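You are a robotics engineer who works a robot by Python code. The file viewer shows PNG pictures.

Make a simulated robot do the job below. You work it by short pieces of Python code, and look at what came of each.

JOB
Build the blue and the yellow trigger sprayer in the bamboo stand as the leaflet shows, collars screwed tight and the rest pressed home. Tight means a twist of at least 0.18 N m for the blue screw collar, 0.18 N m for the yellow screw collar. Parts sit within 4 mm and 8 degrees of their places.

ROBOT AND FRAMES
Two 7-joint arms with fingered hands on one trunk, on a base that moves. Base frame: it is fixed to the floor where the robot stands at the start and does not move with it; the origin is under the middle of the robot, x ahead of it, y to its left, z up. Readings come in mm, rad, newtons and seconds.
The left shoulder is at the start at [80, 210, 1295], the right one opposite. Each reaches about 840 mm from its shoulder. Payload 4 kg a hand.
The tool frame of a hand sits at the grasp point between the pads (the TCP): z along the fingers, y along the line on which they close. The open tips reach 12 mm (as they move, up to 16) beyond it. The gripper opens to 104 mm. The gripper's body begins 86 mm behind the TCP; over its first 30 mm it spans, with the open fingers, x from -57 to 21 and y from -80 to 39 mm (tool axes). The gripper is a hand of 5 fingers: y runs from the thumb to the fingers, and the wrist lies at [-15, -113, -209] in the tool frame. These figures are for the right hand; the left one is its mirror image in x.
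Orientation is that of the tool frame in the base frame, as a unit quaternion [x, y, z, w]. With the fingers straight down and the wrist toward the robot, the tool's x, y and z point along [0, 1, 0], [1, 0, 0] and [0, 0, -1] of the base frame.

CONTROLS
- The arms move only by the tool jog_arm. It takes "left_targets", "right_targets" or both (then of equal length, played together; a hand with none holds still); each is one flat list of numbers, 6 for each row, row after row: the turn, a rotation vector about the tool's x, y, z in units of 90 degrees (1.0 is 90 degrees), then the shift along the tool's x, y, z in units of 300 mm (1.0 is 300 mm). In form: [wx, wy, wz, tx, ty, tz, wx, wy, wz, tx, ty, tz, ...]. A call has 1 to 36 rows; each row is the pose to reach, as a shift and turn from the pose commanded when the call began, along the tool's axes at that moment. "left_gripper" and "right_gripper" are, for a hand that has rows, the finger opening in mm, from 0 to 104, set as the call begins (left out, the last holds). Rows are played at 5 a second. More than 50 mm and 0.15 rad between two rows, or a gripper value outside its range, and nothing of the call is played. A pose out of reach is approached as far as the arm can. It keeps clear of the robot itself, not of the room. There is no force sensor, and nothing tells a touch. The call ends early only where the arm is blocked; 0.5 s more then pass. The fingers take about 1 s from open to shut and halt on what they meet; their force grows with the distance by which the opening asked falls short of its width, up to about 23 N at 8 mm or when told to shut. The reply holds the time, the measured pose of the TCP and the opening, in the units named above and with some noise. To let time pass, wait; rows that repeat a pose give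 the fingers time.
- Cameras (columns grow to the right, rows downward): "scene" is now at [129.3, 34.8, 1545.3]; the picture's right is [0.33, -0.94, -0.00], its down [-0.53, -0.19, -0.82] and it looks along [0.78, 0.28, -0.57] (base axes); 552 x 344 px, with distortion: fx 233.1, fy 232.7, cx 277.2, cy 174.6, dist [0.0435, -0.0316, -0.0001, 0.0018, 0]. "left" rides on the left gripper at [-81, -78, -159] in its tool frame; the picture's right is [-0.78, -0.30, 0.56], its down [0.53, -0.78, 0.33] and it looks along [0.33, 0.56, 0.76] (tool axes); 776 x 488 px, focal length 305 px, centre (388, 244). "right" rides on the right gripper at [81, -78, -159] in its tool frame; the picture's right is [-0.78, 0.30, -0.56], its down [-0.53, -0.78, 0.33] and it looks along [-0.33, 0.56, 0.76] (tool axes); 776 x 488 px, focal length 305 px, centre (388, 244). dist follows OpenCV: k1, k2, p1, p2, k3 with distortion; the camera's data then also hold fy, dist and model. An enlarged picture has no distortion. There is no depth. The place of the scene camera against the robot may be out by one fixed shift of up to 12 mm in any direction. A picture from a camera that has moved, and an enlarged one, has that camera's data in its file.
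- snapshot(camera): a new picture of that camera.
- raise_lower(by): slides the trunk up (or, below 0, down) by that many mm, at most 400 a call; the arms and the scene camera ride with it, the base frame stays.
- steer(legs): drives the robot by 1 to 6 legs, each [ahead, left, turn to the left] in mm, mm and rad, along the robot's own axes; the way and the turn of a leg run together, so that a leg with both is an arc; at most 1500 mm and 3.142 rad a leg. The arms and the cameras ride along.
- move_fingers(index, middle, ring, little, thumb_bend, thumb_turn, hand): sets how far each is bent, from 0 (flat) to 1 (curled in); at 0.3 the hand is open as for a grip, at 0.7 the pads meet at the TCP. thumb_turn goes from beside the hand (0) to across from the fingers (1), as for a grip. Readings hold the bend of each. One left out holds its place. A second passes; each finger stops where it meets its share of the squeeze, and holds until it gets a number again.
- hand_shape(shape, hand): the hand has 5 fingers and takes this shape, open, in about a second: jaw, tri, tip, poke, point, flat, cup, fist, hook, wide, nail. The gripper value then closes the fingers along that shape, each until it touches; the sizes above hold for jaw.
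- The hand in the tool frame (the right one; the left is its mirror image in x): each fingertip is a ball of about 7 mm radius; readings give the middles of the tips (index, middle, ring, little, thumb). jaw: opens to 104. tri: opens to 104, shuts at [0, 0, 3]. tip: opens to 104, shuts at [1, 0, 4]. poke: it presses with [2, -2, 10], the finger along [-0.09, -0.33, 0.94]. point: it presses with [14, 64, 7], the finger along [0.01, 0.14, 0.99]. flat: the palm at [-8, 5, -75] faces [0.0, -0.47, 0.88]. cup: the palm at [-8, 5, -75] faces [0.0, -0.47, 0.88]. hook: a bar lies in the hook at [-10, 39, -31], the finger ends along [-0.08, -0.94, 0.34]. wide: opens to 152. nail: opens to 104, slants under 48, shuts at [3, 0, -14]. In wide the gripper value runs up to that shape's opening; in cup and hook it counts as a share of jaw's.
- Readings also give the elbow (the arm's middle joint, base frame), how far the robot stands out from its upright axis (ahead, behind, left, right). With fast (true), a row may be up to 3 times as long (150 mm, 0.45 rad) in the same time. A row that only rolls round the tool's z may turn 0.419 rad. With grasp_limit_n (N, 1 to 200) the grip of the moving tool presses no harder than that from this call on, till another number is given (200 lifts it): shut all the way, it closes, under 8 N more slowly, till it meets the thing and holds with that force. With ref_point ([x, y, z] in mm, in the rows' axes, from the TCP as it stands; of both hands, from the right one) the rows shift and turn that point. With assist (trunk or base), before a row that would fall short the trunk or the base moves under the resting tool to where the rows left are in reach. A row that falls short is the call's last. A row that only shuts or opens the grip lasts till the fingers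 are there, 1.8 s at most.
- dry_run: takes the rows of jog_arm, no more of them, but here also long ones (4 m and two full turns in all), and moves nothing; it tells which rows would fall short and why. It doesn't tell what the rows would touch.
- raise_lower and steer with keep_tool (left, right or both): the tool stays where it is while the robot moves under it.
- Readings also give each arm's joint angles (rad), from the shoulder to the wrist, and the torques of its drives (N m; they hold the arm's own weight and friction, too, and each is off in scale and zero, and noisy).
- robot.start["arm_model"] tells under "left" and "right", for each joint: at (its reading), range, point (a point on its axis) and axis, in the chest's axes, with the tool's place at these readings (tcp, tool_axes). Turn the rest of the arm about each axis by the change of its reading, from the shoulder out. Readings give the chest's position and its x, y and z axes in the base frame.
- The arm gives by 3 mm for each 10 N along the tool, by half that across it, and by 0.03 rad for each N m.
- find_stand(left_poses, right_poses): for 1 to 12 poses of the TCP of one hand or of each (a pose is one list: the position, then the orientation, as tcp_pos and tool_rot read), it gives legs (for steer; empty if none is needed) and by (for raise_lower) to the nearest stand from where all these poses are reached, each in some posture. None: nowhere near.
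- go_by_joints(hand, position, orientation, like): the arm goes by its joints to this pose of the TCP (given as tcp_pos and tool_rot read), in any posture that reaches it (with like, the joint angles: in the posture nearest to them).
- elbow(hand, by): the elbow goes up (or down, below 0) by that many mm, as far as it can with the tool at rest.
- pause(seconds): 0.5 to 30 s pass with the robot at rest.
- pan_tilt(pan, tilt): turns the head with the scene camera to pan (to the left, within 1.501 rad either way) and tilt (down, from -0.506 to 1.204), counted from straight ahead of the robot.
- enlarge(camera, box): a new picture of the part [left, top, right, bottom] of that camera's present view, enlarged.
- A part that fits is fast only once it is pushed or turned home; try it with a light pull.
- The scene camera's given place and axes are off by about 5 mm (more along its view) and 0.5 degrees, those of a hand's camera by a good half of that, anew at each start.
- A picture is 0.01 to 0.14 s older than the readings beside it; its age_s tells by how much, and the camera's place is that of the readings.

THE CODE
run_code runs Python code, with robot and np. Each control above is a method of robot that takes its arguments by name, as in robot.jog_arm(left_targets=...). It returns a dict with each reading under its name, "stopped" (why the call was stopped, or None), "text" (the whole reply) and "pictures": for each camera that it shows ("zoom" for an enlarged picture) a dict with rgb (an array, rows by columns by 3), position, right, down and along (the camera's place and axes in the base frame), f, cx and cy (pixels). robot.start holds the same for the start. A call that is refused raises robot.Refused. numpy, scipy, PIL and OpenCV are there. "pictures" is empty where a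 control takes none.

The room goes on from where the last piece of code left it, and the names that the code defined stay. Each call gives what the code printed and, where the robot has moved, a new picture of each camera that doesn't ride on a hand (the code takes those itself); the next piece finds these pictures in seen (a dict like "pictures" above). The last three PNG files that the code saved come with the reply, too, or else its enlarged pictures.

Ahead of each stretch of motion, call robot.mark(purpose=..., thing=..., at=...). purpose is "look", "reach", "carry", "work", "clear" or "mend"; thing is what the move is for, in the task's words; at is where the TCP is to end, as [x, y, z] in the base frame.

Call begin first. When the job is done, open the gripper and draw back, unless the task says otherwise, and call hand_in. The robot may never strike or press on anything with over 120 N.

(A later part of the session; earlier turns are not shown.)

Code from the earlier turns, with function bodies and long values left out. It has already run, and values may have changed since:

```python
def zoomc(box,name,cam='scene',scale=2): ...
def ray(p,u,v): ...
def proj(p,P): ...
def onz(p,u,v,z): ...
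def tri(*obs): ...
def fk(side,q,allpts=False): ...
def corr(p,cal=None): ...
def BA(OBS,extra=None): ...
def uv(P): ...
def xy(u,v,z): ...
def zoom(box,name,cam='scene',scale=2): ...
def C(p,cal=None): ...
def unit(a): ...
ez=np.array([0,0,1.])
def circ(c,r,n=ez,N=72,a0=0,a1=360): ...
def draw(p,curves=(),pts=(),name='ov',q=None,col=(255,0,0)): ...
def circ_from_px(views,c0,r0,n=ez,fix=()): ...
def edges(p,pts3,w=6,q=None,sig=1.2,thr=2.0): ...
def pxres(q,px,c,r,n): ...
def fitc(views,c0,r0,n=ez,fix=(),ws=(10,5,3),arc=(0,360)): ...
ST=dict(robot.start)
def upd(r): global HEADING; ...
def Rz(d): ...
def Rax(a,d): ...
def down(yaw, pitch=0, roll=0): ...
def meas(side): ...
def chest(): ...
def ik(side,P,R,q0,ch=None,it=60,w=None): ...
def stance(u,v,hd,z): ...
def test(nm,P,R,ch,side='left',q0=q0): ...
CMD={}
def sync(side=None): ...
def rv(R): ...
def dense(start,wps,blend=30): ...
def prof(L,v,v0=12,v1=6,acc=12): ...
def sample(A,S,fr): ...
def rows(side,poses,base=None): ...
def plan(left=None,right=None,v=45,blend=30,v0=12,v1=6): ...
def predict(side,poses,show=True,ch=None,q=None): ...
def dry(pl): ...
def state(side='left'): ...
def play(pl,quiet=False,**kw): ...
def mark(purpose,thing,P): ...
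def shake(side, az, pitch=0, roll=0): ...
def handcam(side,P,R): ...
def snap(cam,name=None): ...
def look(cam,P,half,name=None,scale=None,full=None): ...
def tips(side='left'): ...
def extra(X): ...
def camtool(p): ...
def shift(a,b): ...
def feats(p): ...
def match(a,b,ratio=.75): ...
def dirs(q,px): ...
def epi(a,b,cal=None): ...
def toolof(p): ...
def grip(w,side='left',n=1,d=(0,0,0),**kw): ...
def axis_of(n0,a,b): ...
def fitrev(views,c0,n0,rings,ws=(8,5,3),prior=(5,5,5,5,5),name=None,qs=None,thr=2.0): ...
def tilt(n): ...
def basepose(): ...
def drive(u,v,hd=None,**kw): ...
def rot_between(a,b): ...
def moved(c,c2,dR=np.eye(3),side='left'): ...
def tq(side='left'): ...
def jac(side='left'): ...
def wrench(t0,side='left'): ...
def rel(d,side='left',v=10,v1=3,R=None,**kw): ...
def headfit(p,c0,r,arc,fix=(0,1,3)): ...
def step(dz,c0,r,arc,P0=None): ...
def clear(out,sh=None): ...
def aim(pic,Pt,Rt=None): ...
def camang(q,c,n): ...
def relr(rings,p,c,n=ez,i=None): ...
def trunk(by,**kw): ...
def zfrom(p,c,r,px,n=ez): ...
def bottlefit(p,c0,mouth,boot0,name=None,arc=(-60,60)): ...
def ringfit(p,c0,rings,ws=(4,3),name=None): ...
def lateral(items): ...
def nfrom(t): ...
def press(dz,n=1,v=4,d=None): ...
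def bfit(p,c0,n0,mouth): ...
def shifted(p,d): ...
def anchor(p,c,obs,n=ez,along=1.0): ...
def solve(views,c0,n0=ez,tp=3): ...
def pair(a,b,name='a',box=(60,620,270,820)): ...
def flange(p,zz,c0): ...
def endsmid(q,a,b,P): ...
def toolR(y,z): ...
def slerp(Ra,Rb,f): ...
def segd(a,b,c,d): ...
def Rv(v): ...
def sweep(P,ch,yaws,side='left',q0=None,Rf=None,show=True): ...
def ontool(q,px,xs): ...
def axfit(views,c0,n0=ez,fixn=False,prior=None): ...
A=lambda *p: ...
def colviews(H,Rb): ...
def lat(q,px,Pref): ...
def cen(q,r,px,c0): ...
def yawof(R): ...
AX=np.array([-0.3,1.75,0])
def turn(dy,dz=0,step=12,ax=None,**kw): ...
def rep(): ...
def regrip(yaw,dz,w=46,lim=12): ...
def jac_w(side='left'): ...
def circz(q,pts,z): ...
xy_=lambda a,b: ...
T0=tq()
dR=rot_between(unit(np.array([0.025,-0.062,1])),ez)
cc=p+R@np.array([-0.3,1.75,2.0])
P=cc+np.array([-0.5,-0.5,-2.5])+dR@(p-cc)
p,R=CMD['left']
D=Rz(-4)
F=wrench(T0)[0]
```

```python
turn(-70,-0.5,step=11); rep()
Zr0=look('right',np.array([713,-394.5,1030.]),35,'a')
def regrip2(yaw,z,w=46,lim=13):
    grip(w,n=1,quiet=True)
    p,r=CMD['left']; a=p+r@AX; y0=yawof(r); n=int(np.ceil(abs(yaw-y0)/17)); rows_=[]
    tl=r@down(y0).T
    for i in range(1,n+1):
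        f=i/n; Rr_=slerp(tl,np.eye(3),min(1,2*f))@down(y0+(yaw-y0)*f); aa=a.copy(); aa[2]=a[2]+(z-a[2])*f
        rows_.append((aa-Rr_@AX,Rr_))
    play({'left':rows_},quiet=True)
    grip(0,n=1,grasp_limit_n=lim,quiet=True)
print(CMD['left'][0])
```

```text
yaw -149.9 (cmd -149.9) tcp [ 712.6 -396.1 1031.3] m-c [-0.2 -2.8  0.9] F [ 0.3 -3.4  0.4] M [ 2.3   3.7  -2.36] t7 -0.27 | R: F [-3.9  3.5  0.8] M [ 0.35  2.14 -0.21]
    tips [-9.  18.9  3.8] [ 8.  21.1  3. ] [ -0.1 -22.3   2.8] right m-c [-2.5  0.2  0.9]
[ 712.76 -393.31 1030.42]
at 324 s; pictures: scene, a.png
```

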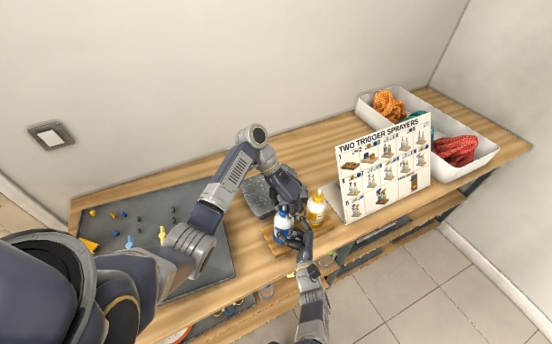

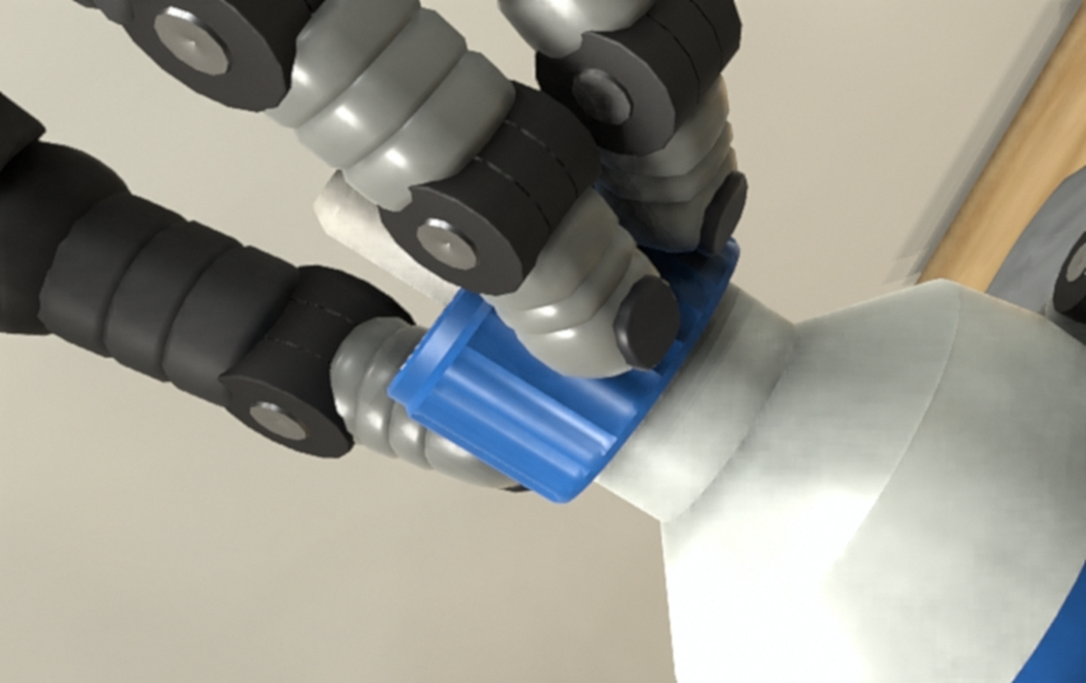

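```python
AX=np.array([0.5,1.75,0])
def regrip2(yaw,a1,w=46,lim=13):
    grip(w,n=1,quiet=True)
    p,r=CMD['left']; a=p+r@AX; y0=yawof(r); n=int(np.ceil(abs(yaw-y0)/17)); rows_=[]
    tl=r@down(y0).T
    for i in range(1,n+1):
        f=i/n; g=min(1,2*f); Rr_=slerp(tl,np.eye(3),g)@down(y0+(yaw-y0)*f); aa=a+(np.array(a1)-a)*g
        rows_.append((aa-Rr_@AX,Rr_))
    play({'left':rows_},quiet=True)
    grip(0,n=1,grasp_limit_n=lim,quiet=True)
regrip2(12,[712.8,-390.7,1032.3]); rep(); print(ST['left_joints'] if 'left_joints' in ST else '');state()
Zr0=look('right',np.array([713,-394.5,1030.]),35,'a')
turn(-72,-0.7,step=11); rep(); REFB={-60:tq().copy()}
Zr1=look('right',np.array([713,-394.5,1030.]),35,'b')
turn(-90,-0.9,step=11); rep(); REFB[-150]=tq().copy()
Zr2=look('right',np.array([713,-394.5,1030.]),35,'c')
```

```text
yaw 11.7 (cmd 12.0) tcp [ 710.7 -395.6 1030. ] m-c [-0.5 -4.1 -2.3] F [-1.4  1.6  2.1] M [1.43 0.55 0.93] t7 0.12 | R: F [-0.2 -0.6  0.6] M [ 0.14  0.73 -0.04]
    tips [-8.4 18.9  4.1] [ 9.1 20.1  3.7] [  1.  -22.8   2.7] right m-c [-3.1  1.4  0. ]

t 329.6 left tcp [ 710.7 -395.6 1030. ] meas-cmd [-0.5 -4.1 -2.3] rot [ 0.08 -0.08 -0.26] open 26.3 q [-0.173, 0.393, -0.391, 1.581, -0.527, -1.871, 1.351] elb [ 546. -135. 1115.] chest z 1397.1
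yaw -59.9 (cmd -60.0) tcp [ 712.8 -393.2 1030.4] m-c [ 1.3 -3.8 -1.2] F [-0.8 -0.8  1. ] M [-1.37 -0.13 -0.34] t7 0.05 | R: F [-0.7 -2.3 -0.2] M [ 0.33  1.71 -0.11]
    tips [-8.4 18.9  4.1] [ 9.1 20.1  3.7] [ -0.9 -22.9   3.1] right m-c [-0.8  2.1  1.9]
yaw -149.9 (cmd -150.0) tcp [ 713.2 -393.7 1029. ] m-c [-0.8 -4.3 -1.7] F [-0.2  0.3  5.4] M [ 1.71  3.48 -1.94] t7 -0.11 | R: F [-4.3 -0.6  0. ] M [ 0.48  2.44 -0.17]
    tips [-8.8 20.7  4.1] [ 9.1 20.1  3.7] [ -0.  -22.1   3.4] right m-c [-1.   1.2  0.7]
at 334 s; pictures: scene, a.png, b.png, c.png
```

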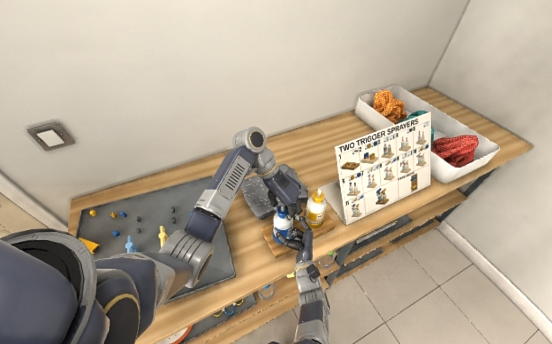

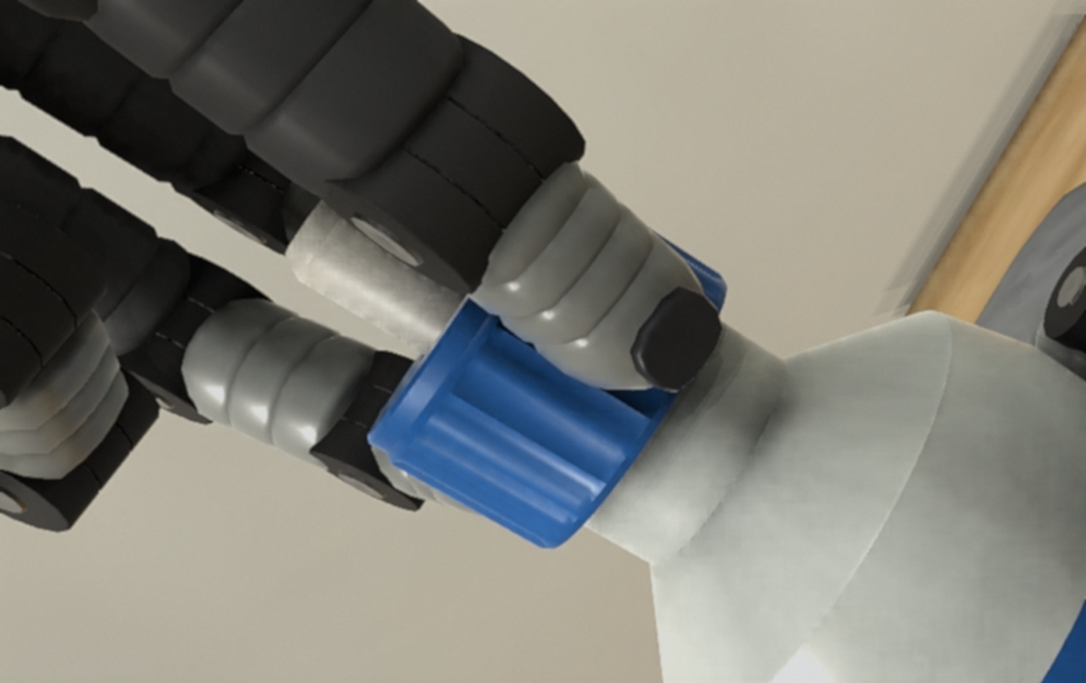

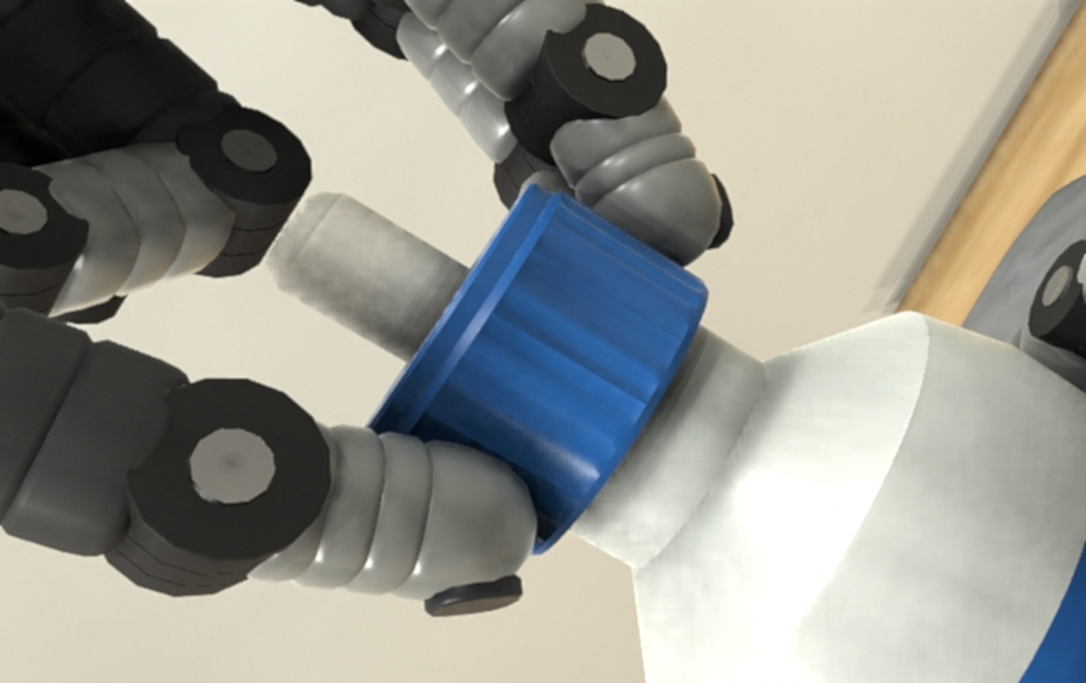

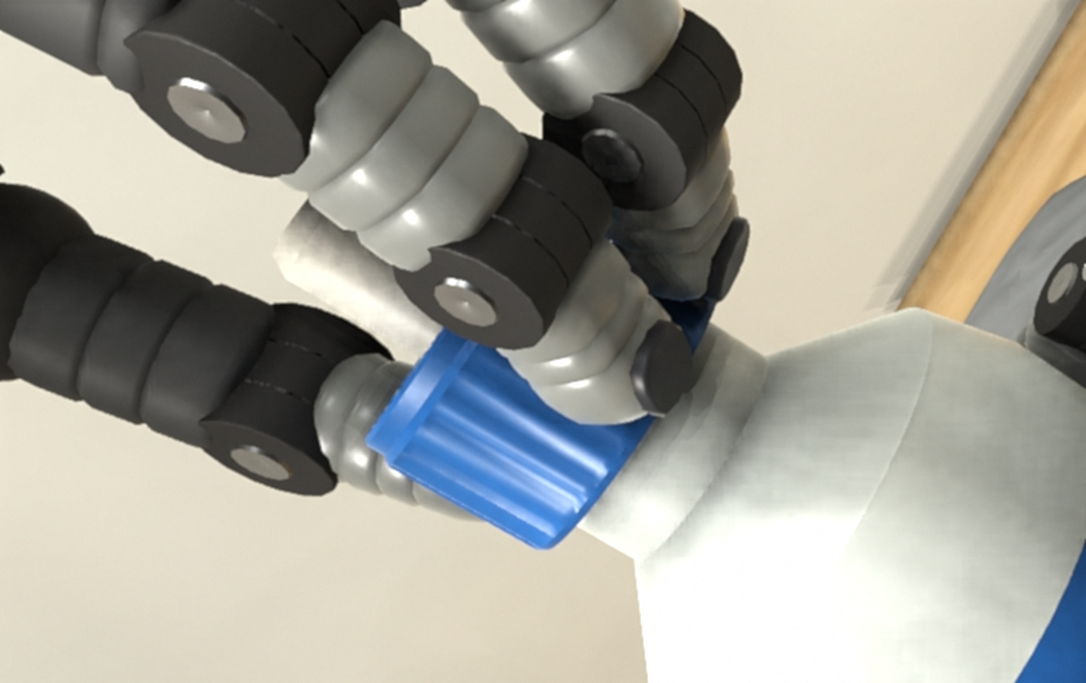

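```python
zc=1031.0
for k in range(2):
    regrip2(12,[712.8,-391.2,zc]); 
    Zr0=look('right',np.array([713,-394.5,1030.]),35,'ab'[k])
    turn(-162,-1.5,step=11); rep(); print(tq()-REFB[-150]); zc-=1.5
Zr2=look('right',np.array([713,-394.5,1030.]),35,'c')
```

```text
yaw -150.0 (cmd -150.0) tcp [ 713.8 -393.6 1028.8] m-c [-0.3 -3.7 -0.7] F [ 1.4 -0.7  3.2] M [ 1.99  3.22 -2.02] t7 -0.20 | R: F [-5.7  1.   0.2] M [ 0.44  2.05 -0.08]
    tips [-8.7 18.3  3.9] [ 8.4 19.2  4.3] [ -1.4 -22.8   3.4] right m-c [0.  0.2 0.7]
[-0.29  0.12 -0.32 -0.17 -0.45  0.4  -0.09]
yaw -150.0 (cmd -150.0) tcp [ 713.8 -393.7 1026.9] m-c [-0.2 -3.8 -1.1] F [ 0.4 -0.3  8.1] M [ 1.2   2.89 -1.47] t7 -0.06 | R: F [-5.5  1.2  0.4] M [ 0.36  2.   -0.23]
    tips [-8.5 18.   4.8] [ 9.  20.8  2.9] [  0.6 -23.3   1.7] right m-c [-0.1 -0.1  1.5]
[0.04 0.59 0.47 1.06 0.22 0.18 0.05]
at 351 s; pictures: scene, a.png, b.png, c.png
```

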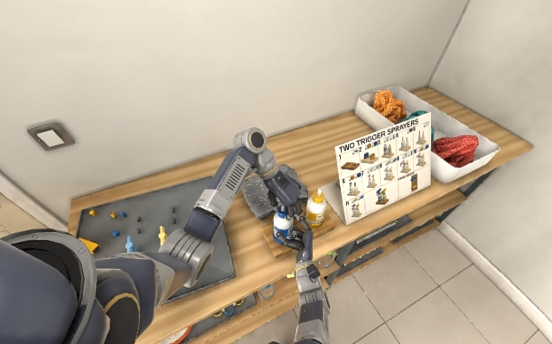

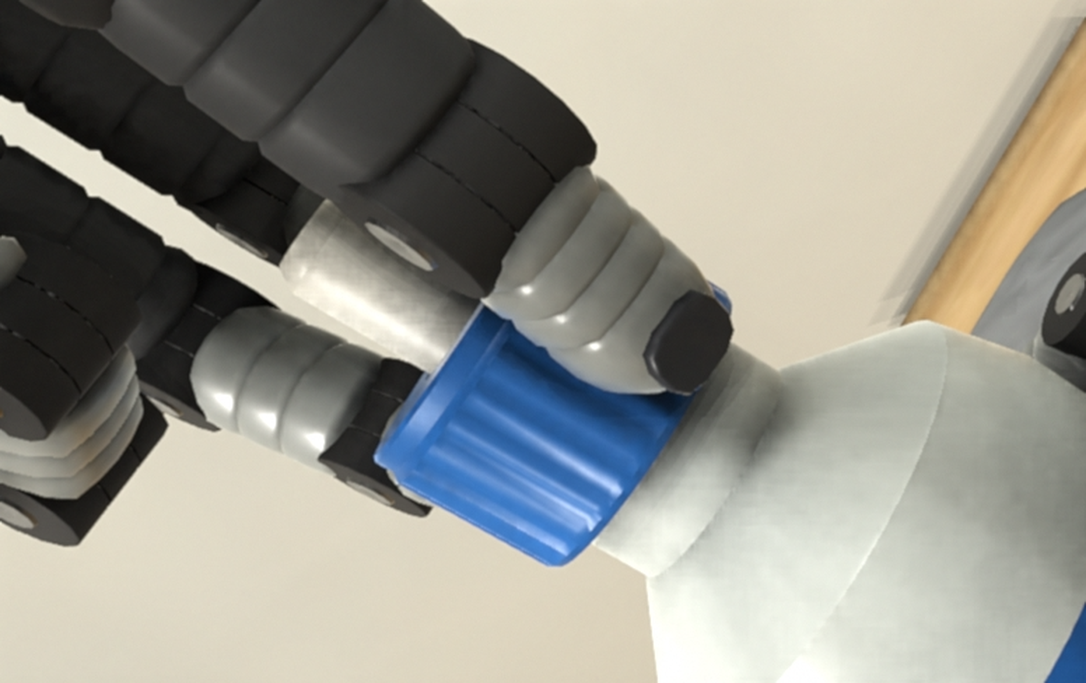

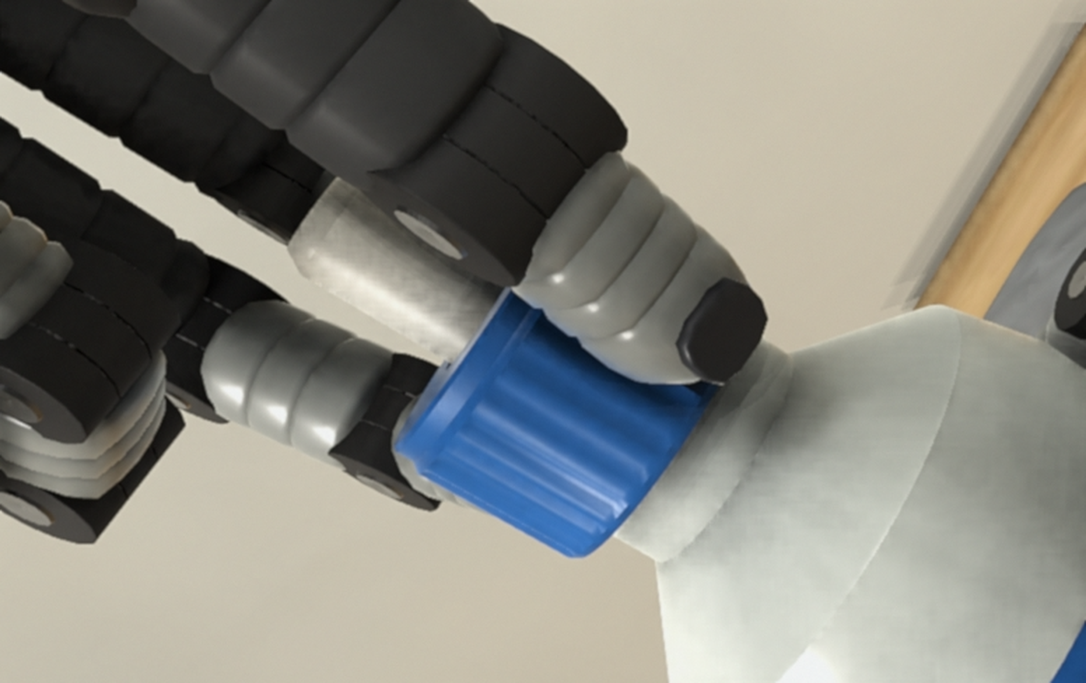

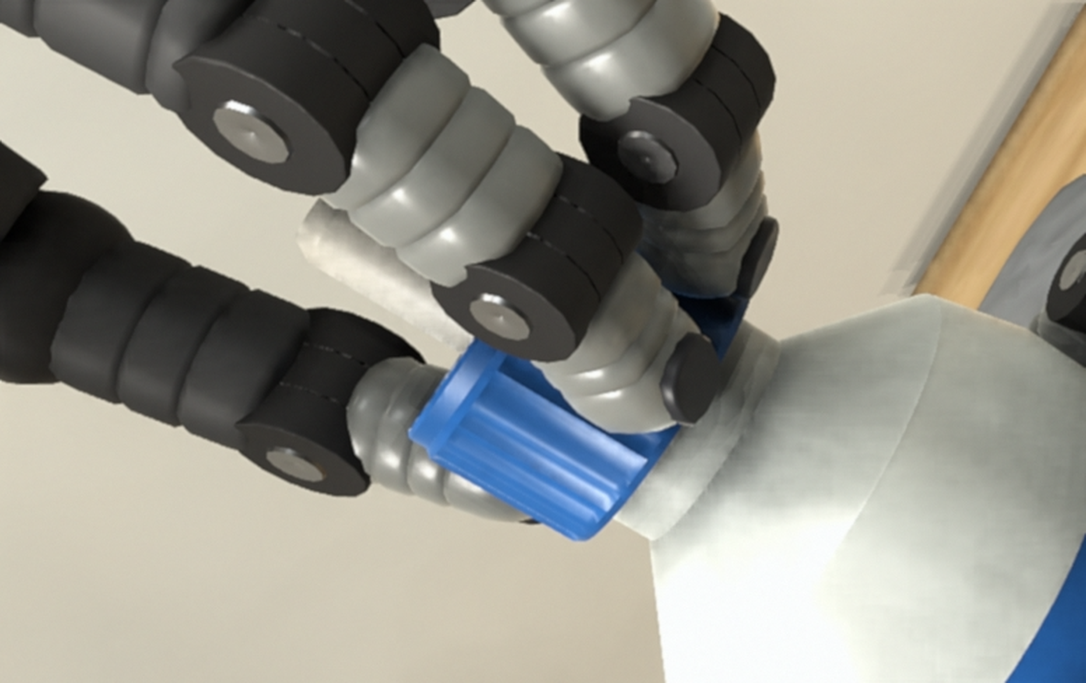

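```python
regrip2(12,[712.8,-391.2,1028.3],lim=14)
turn(-130,-1.2,step=11); rep(); REFB[-118]=tq().copy(); print(tq())
Zr0=look('right',np.array([713,-394.5,1030.]),35,'a')
turn(-32,-0.3,step=11); rep(); print(tq()-REFB[-150])
regrip2(12,[712.8,-391.2,1027.0],lim=14)
turn(-72,-0.6,step=11); rep(); print(tq()-REFB[-60])
Zr2=look('right',np.array([713,-394.5,1022.]),20,'c')
```

```text
yaw -117.9 (cmd -118.0) tcp [ 713.6 -392.4 1026.8] m-c [ 0.4 -3.  -0.3] F [-1.1 -1.2  2.2] M [ 0.54  2.31 -1.57] t7 -0.14 | R: F [-3.5 -0.6  0.1] M [ 0.39  2.18 -0.3 ]
    tips [-8.9 20.2  3.5] [10.2 21.   3.6] [ -2.1 -21.9   3.3] right m-c [-0.8  1.6  1.6]
[ 0.99  9.91  2.11  4.26  0.07  0.55 -0.14]
yaw -150.0 (cmd -150.0) tcp [ 713.7 -394.  1026. ] m-c [-0.4 -4.1 -0.8] F [-0.9 -0.6  4.7] M [ 2.25  3.58 -2.18] t7 -0.06 | R: F [-3.5  0.8  1. ] M [0.26 1.64 0.03]
    tips [-8.9 20.2  3.5] [10.2 21.   3.6] [ -1.  -20.6   2.6] right m-c [-1.1  0.1  0.1]
[-1.27  0.04 -0.19 -0.07  0.1   0.11  0.05]
yaw -60.4 (cmd -60.0) tcp [ 712.9 -394.  1026.2] m-c [ 1.4 -4.1 -0.2] F [-1.5 -1.1  1.1] M [-2.1  -0.38 -0.4 ] t7 0.05 | R: F [-0.8 -1.9  0.9] M [0.36 1.77 0.09]
    tips [-8.5 19.3  3.8] [ 9.4 20.2  4.3] [ -0.9 -21.6   3.1] right m-c [-1.   2.2  2.1]
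[-0.07 -0.76 -0.09  0.14  0.21  0.01  0.  ]
at 368 s; pictures: scene, a.png, c.png
```

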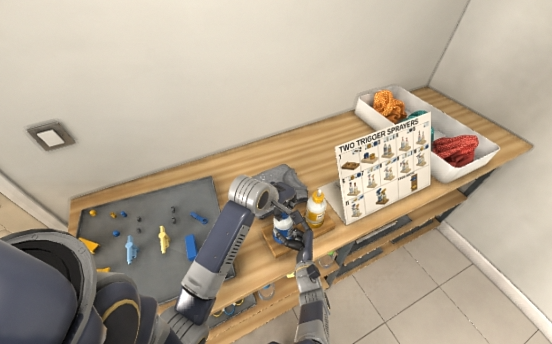

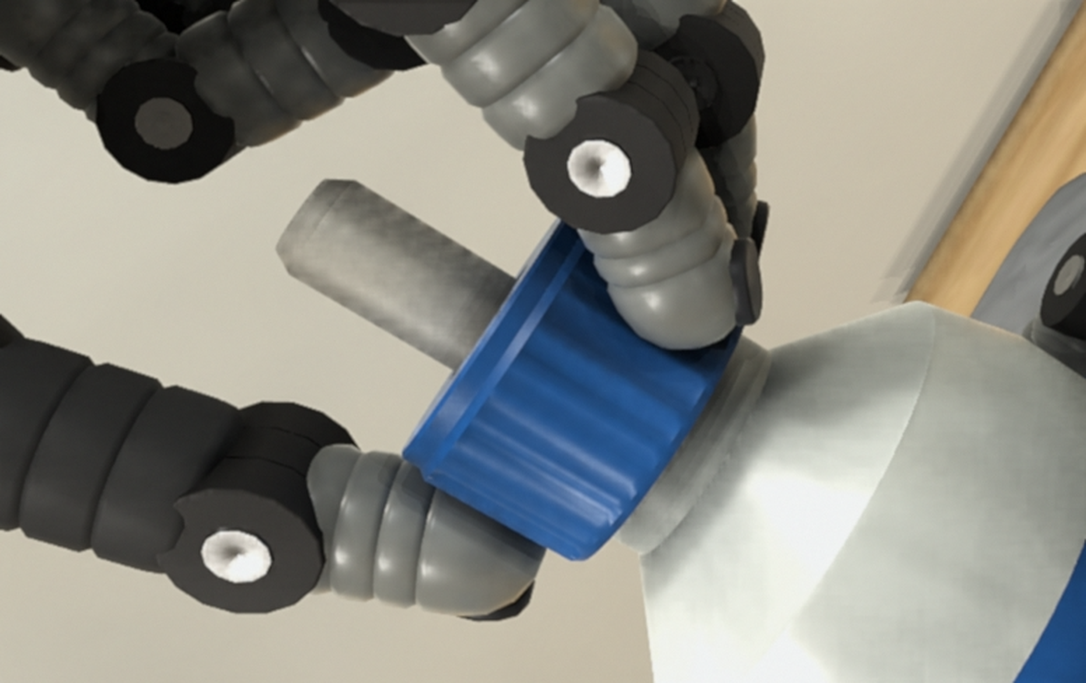

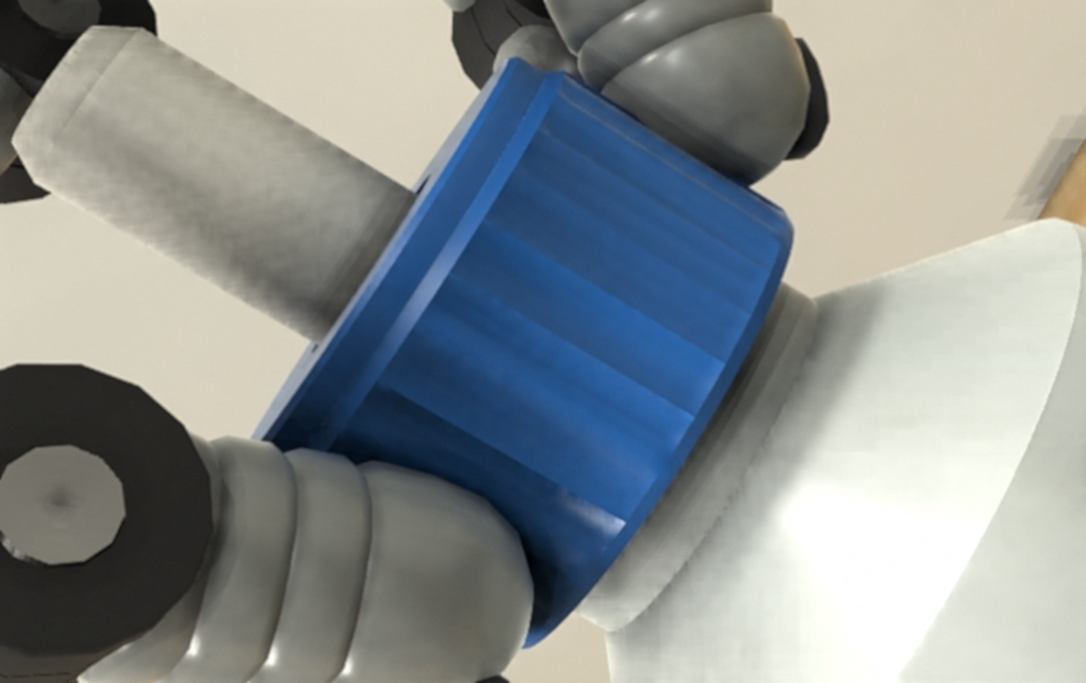

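```python
turn(-40,-0.3,step=8); rep(); print(tq())
Zc1=look('right',np.array([713,-394.5,1022.]),20,'a')
if tq()[6]>-0.3:
    turn(-18,0,step=4.5); rep(); print(tq(),tq()-REFB[-118])
    Zc2=look('right',np.array([713,-394.5,1022.]),20,'b')
```

```text
yaw -99.9 (cmd -100.0) tcp [ 713.8 -392.1 1025.7] m-c [ 1.2 -2.8 -0.4] F [-1.9 -0.4  3.2] M [-0.6   1.78 -1.25] t7 -0.13 | R: F [-0.4 -2.2  1.1] M [ 0.12  0.88 -0.19]
    tips [-8.5 18.9  4. ] [ 9.9 20.4  3.9] [ -3.8 -21.7   2.1] right m-c [-0.8  2.3  2.2]
[ 1.4   8.91  2.34  4.92  0.23  0.43 -0.13]
yaw -117.2 (cmd -118.0) tcp [ 714.2 -393.1 1023.6] m-c [ 1.1 -3.7 -2.5] F [-2.3  0.8  3.9] M [-0.09  2.06 -1.47] t7 -0.25 | R: F [-2.7 -0.6  1.1] M [ 0.39  2.07 -0.06]
    tips [-9.4 18.6  4.1] [ 8.4 20.2  3.6] [ -2.3 -21.6   3.3] right m-c [-0.3  2.   0.7]
[ 1.14  9.22  2.28  4.68  0.26  0.07 -0.25] [ 0.15 -0.69  0.17  0.42  0.19 -0.48 -0.11]
at 371 s; pictures: scene, a.png, b.png
```

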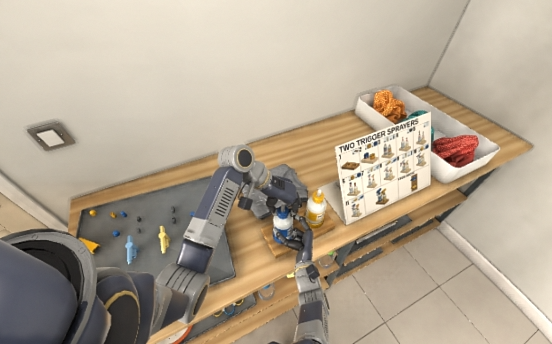

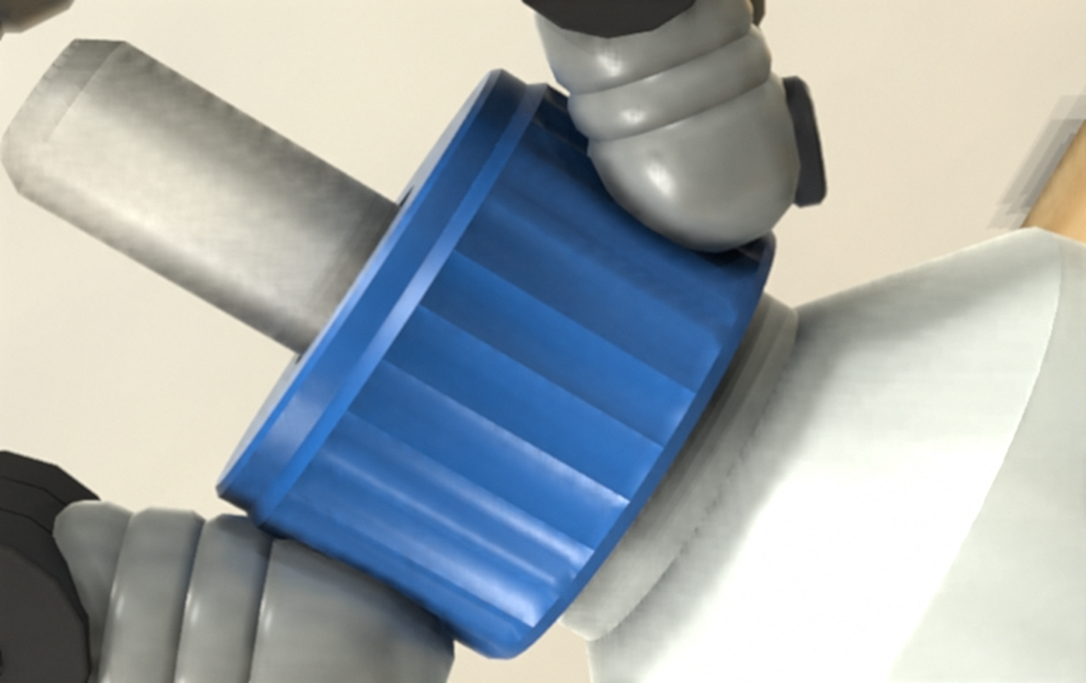

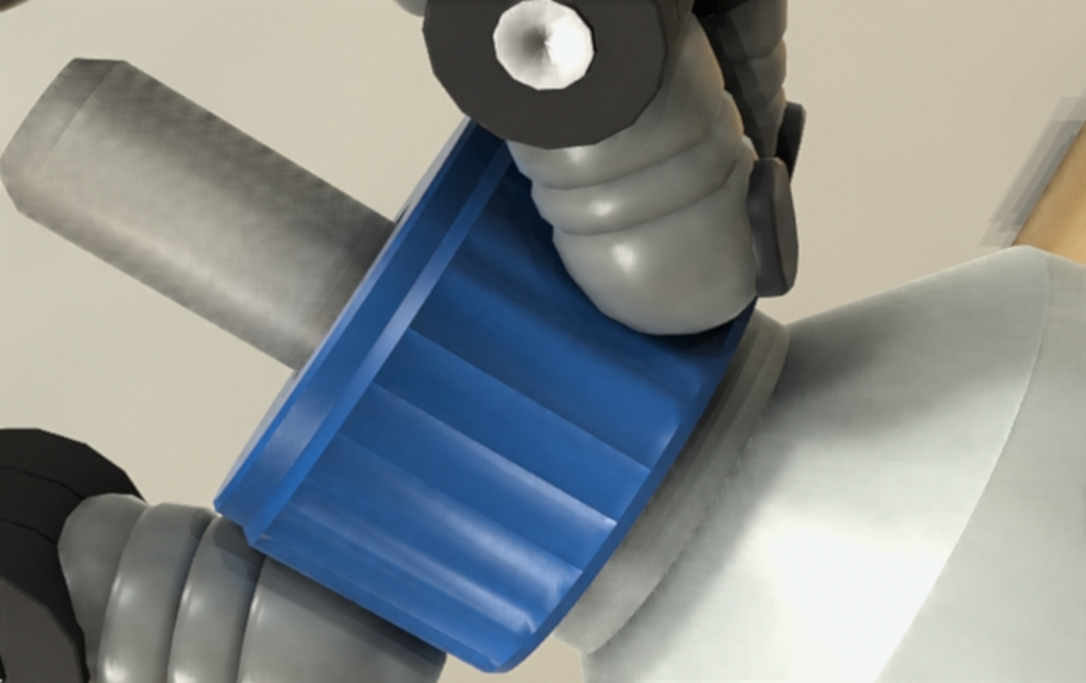

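```python
turn(-8,0,step=3); rep(); print(tq(),tq()-REFB[-118])
Zc2=look('right',np.array([713,-394.5,1022.]),20,'a')
Zw=look('right',np.array([712,-394,1000.]),70,'b')
```

```text
yaw -125.5 (cmd -126.0) tcp [ 714.6 -393.2 1023.8] m-c [ 1.2 -3.7 -2.3] F [-2.   0.1  5.2] M [ 1.01  2.97 -2.2 ] t7 -0.31 | R: F [-4.6  1.   0.1] M [0.31 1.2  0.25]
    tips [-9.2 18.7  4.3] [ 8.4 20.2  3.6] [ -2.3 -21.6   3.3] right m-c [-0.   1.7  1. ]
[ 0.3  11.01  2.65  4.53  0.44  0.18 -0.31] [-0.69  1.1   0.54  0.27  0.37 -0.37 -0.17]
at 371 s; pictures: scene, a.png, b.png
```

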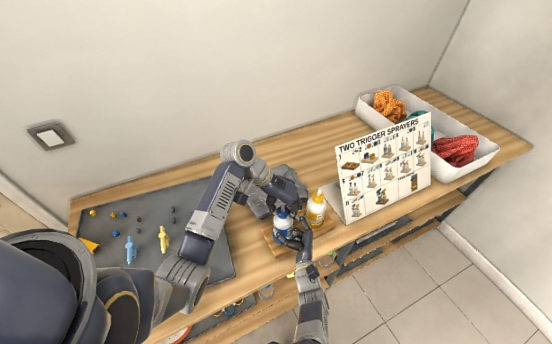

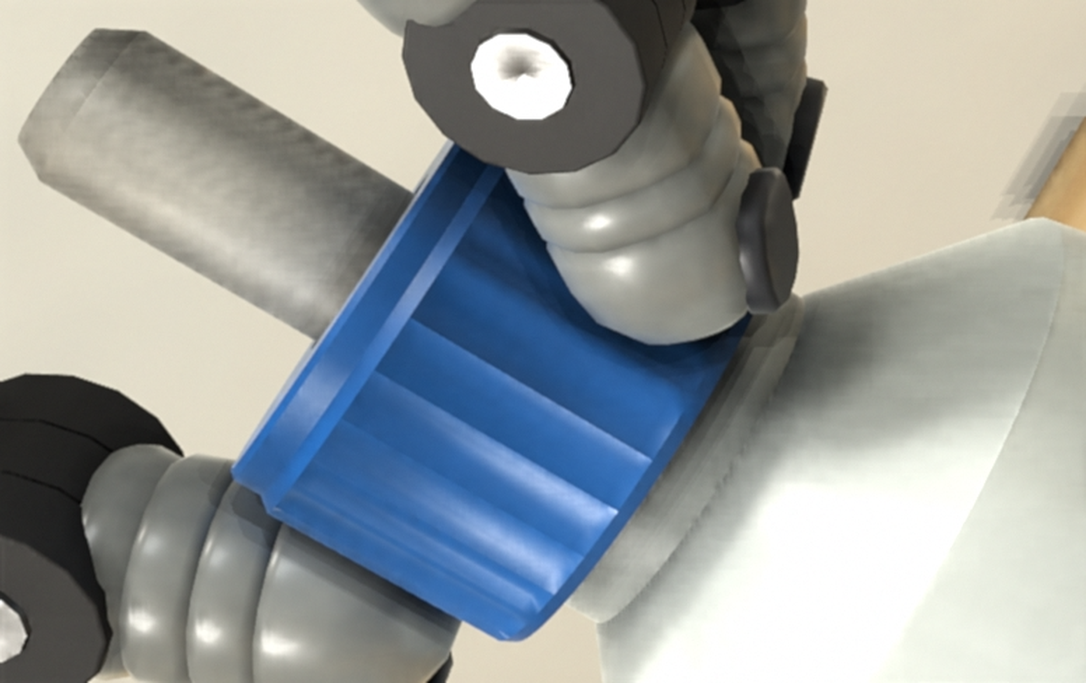

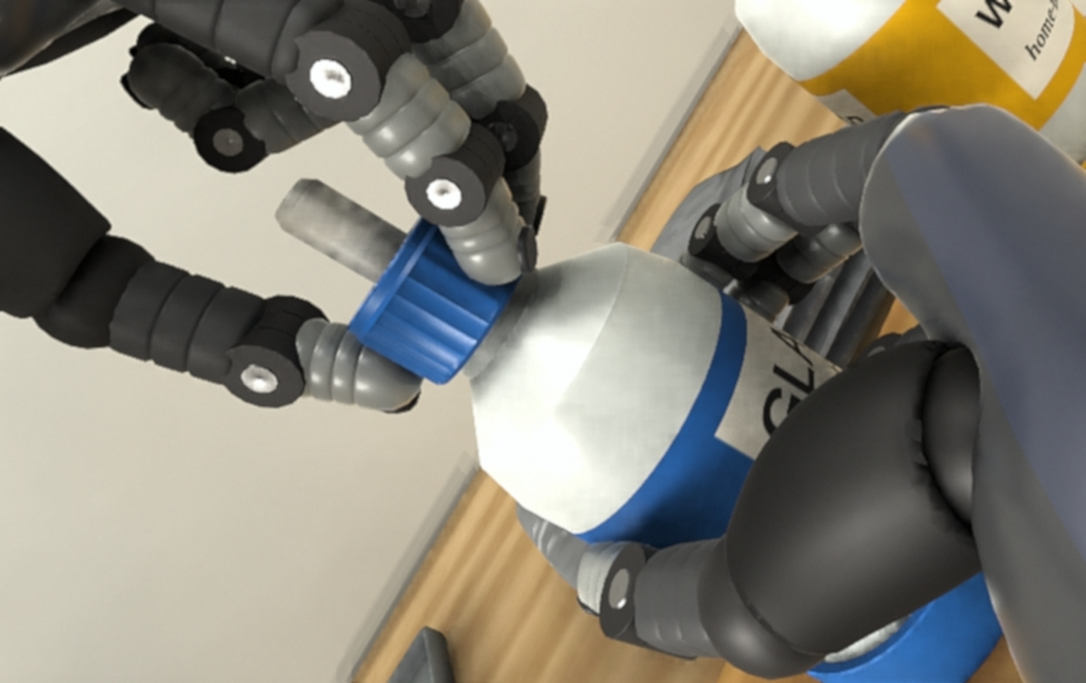

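```python
J=jac('left'); print(J.shape)
def alpha():
    J=jac('left'); Aw=J[3:,4:7]
    pm,Rm=meas('left'); r=-Rm@np.array([15,-113,-209.]); r=r+Rm@np.array([0.5,1.75,4]); r=unit(r)
    return np.linalg.solve(Aw,r),r
al,r_=alpha(); print(al,r_)
for nm,t in (('ref-118',REFB[-118]),('now',tq()),('-118',np.array([1.14,9.22,2.28,4.68,0.26,0.07,-0.25]))):
    print(nm,(al@t[4:7])/r_[2])
```

```text
(6, 7)
[ 0.11 -0.12 -0.97] [-0.33 -0.35 -0.88]
ref-118 -0.08805411157898345
now -0.37482622072736016
-118 -0.30045151713174745
at 371 s; pictures: none, as the robot has not moved
```

```python
turn(-5,0,step=2.5); rep(); al,r_=alpha(); print(tq(),(al@tq()[4:7])/r_[2])
Zc2=look('right',np.array([713,-394.5,1022.]),20,'a')
```

```text
yaw -130.1 (cmd -131.0) tcp [ 715.  -391.6 1025. ] m-c [ 1.4 -2.1 -1.1] F [-1.4  0.7  5.7] M [ 1.01  2.69 -2.1 ] t7 -0.39 | R: F [-3.3  0.2  0. ] M [0.2  0.76 0.03]
    tips [-9.2 18.7  4.3] [ 8.4 20.2  3.6] [ -3.5 -21.5   2.7] right m-c [-0.   1.9  1.1]
[ 0.77 11.22  2.38  4.77  0.29  0.12 -0.39] -0.4476384488543836
at 372 s; pictures: scene, a.png
```

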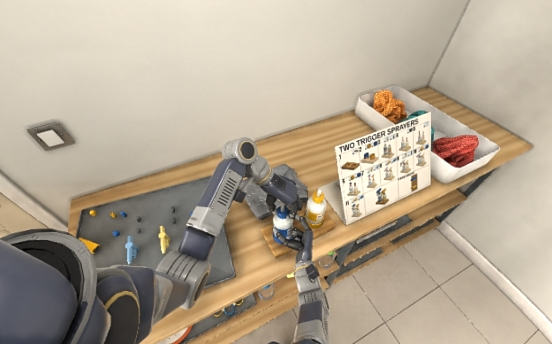

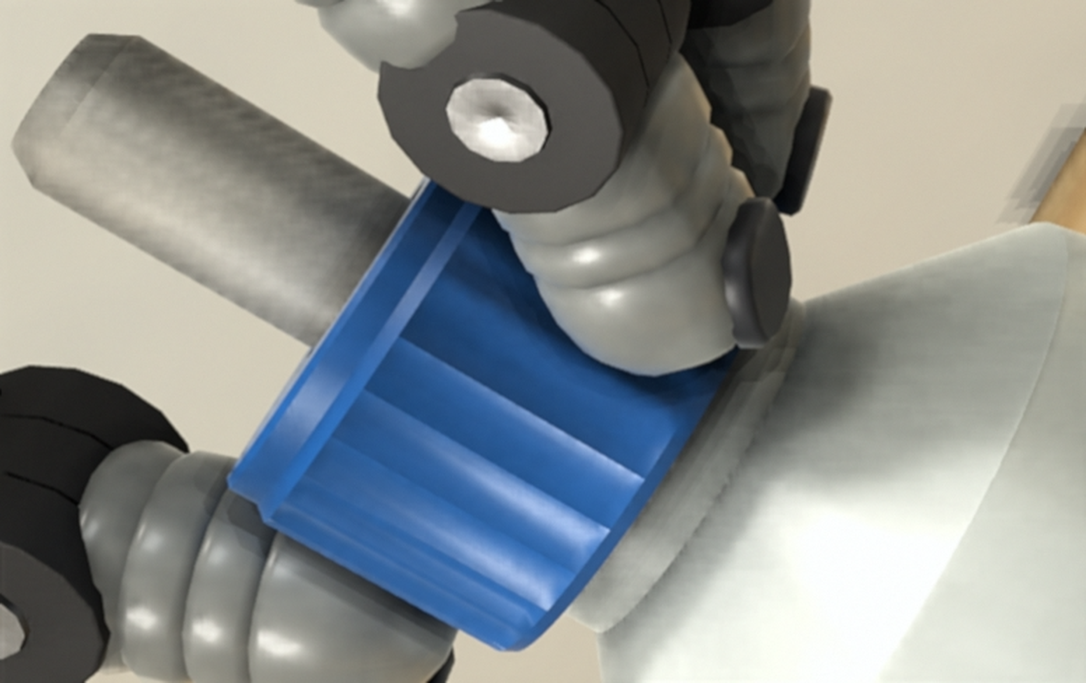

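```python
mark('clear','blue screw collar',CMD['left'][0]+np.array([0,0,62]))
grip(46,n=1,quiet=True)
sB=np.array([887.8,71.9,914.])
Rb=down(-96); Pb=np.array([sB[0],sB[1],906.])-Rb@np.array([0,1.0,0])+np.array([-1,3,0])
p,Rc=CMD['left']
WL=[(p+np.array([0,0,62]),Rc),(np.array([760,-280,1100.]),slerp(Rc,Rb,0.4)),(np.array([875,20,1030.]),Rb),(Pb+np.array([0,0,70]),Rb),(Pb+np.array([0,0,36]),Rb)]
o1=predict('left',WL); print(clear(o1))
pl=plan(left=WL,v=45); dry(pl)
mark('reach','light blue sprayer body',Pb)
play(pl,left_gripper=38)
Zl=look('left',sB-ez*15+np.array([-15,0,0]),65,'a')
Zs=look('scene',np.array([715,-456,886.]),130,'b')
Zr=look('right',np.array([713,-394.5,1022.]),30,'c')
```

```text
0 err 0 [ 0.36  0.62 -0.37  1.47  0.91 -1.88 -1.18] elb [ 631. -119. 1142.] wr [ 799. -314. 1297.]
  1 err 0 [ 0.75  0.54 -0.43  1.66  0.97 -1.98 -1.15] elb [ 621.  -56. 1131.] wr [ 825. -186. 1309.]
  2 err 0 [ 1.55  0.75 -0.63  1.12  1.07 -1.9  -1.7 ] elb [ 614.   82. 1167.] wr [ 902.  131. 1239.]
  3 err 0 [ 1.55  0.84 -0.63  0.78  1.05 -1.78 -1.97] elb [ 627.   96. 1185.] wr [ 914.  187. 1185.]
  4 err 0 [ 1.52  0.83 -0.64  0.66  1.04 -1.7  -2.04] elb [ 631.   91. 1183.] wr [ 914.  187. 1151.]
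(999, None)
17 rows; every row is in reach
left fingertips at the last pose, as now bent (base frame): [[860.0, 170.0, 937.0], [878.0, 170.0, 937.0], [892.0, 207.0, 998.0], [903.0, 209.0, 1003.0], [866.0, 231.0, 938.0]]
t 377.4 left tcp [887.6  74.8 941.3] meas-cmd [ 0.7 -1.1 -0.7] rot [ 0.09 -0.24 -0.24] open 35.3 q [1.555, 0.831, -0.724, 0.695, 1.101, -1.686, -2.023] elb [ 625.   99. 1185.] chest z 1398.0
at 377 s; pictures: scene, a.png, b.png, c.png
```

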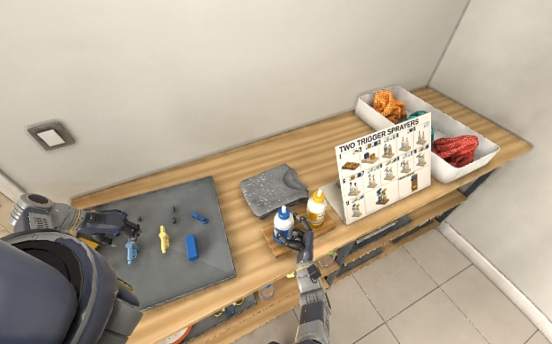

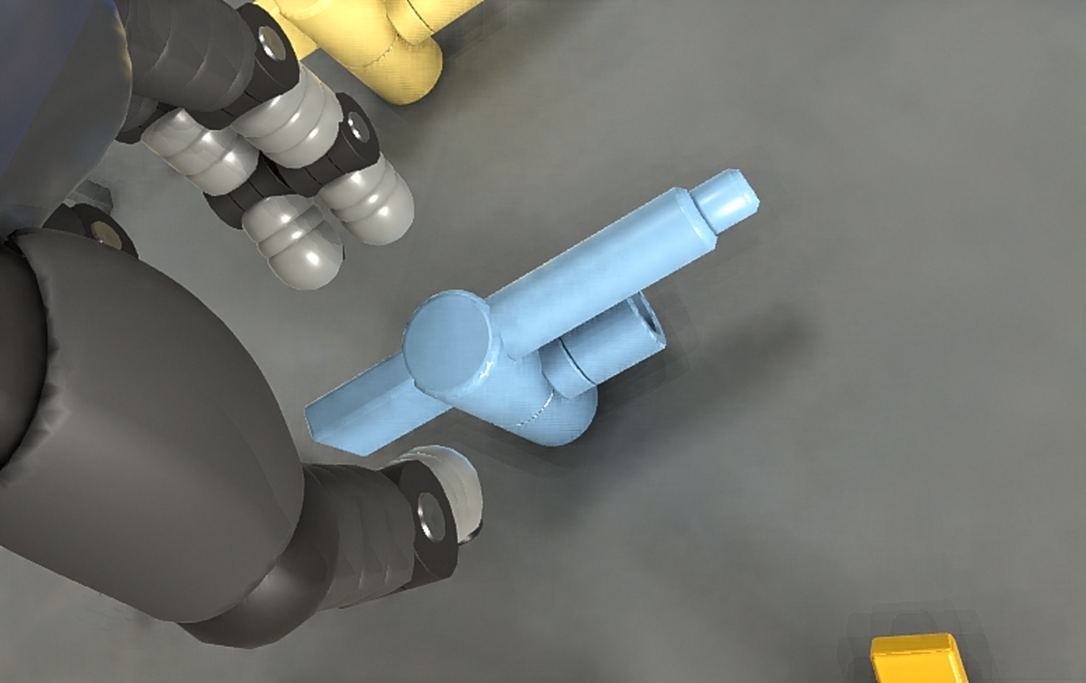

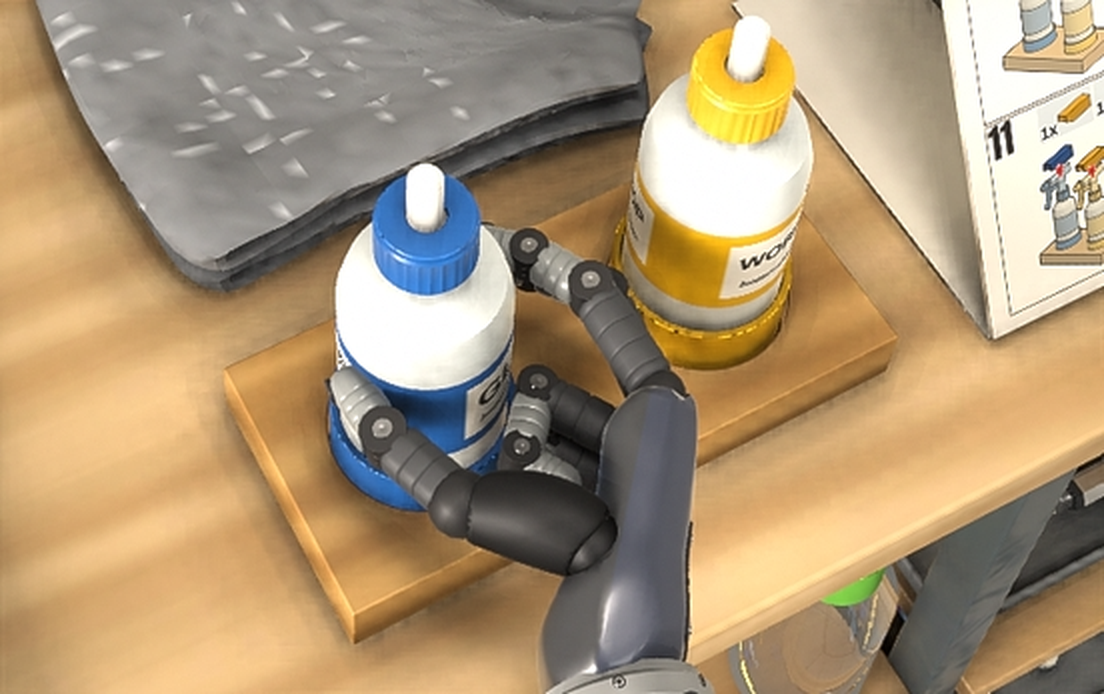

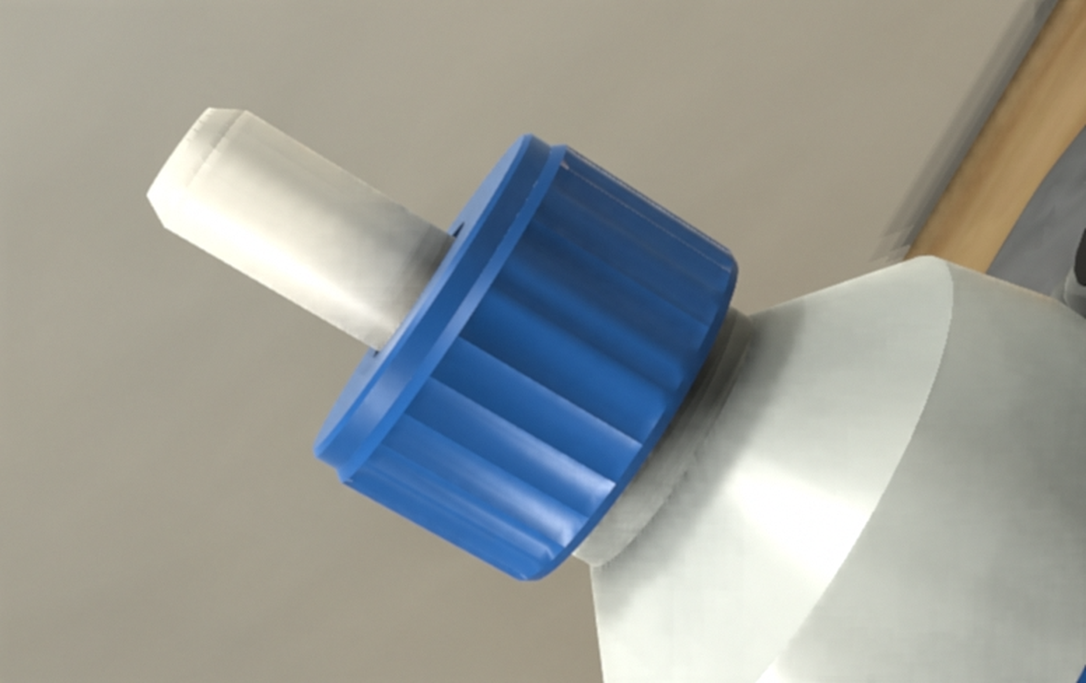

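```python
ql,qs=C(Zl),C(Zs)
print('stem top',circz(ql,[(403,345),(418,305),(455,290),(484,303),(490,340),(470,380),(440,392),(412,378)],914))
print('stem bottom',circz(ql,[(597,400),(585,433),(555,446),(530,440)],864))
c1=circz(ql,[(403,345),(418,305),(455,290),(484,303),(490,340),(470,380),(440,392),(412,378)],914)[0]
for z in (905,907,909):
    e=onz(ql,748,187,z); s=onz(ql,700,217,z); print(z,e-c1,np.degrees(np.arctan2(*(e-c1)[1::-1])),s-c1)
print('fin top end',onz(ql,308,422,912)-c1)
cs_=[onz(qs,*p,886) for p in ((224,370),(355,613),(897,336))]
print(np.array(cs_)); print(np.degrees(np.arctan2(*(cs_[2]-cs_[1])[1::-1])), np.degrees(np.arctan2(*(cs_[0]-cs_[1])[1::-1])))
print(toolof(Zl)[0])
```

```text
stem top (array([884.71,  66.76, 914.  ]), np.float64(9.82235313435015))
stem bottom (array([887.14,  68.91, 864.  ]), np.float64(10.36700814689234))
905 [-60.97   7.07  -9.  ] 173.38548863219165 [-51.09   6.29  -9.  ]
907 [-61.06   7.98  -7.  ] 172.55183858704896 [-51.28   7.21  -7.  ]
909 [-61.15   8.89  -5.  ] 171.72366792003626 [-51.47   8.13  -5.  ]
fin top end [35.51 -4.79 -2.  ]
[[ 762.38 -336.2   886.  ]
 [ 654.3  -339.83  886.  ]
 [ 660.3  -577.32  886.  ]]
-88.55439728283459 1.923618811938443
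[887.98  75.47 941.83]
at 377 s; pictures: none, as the robot has not moved
```

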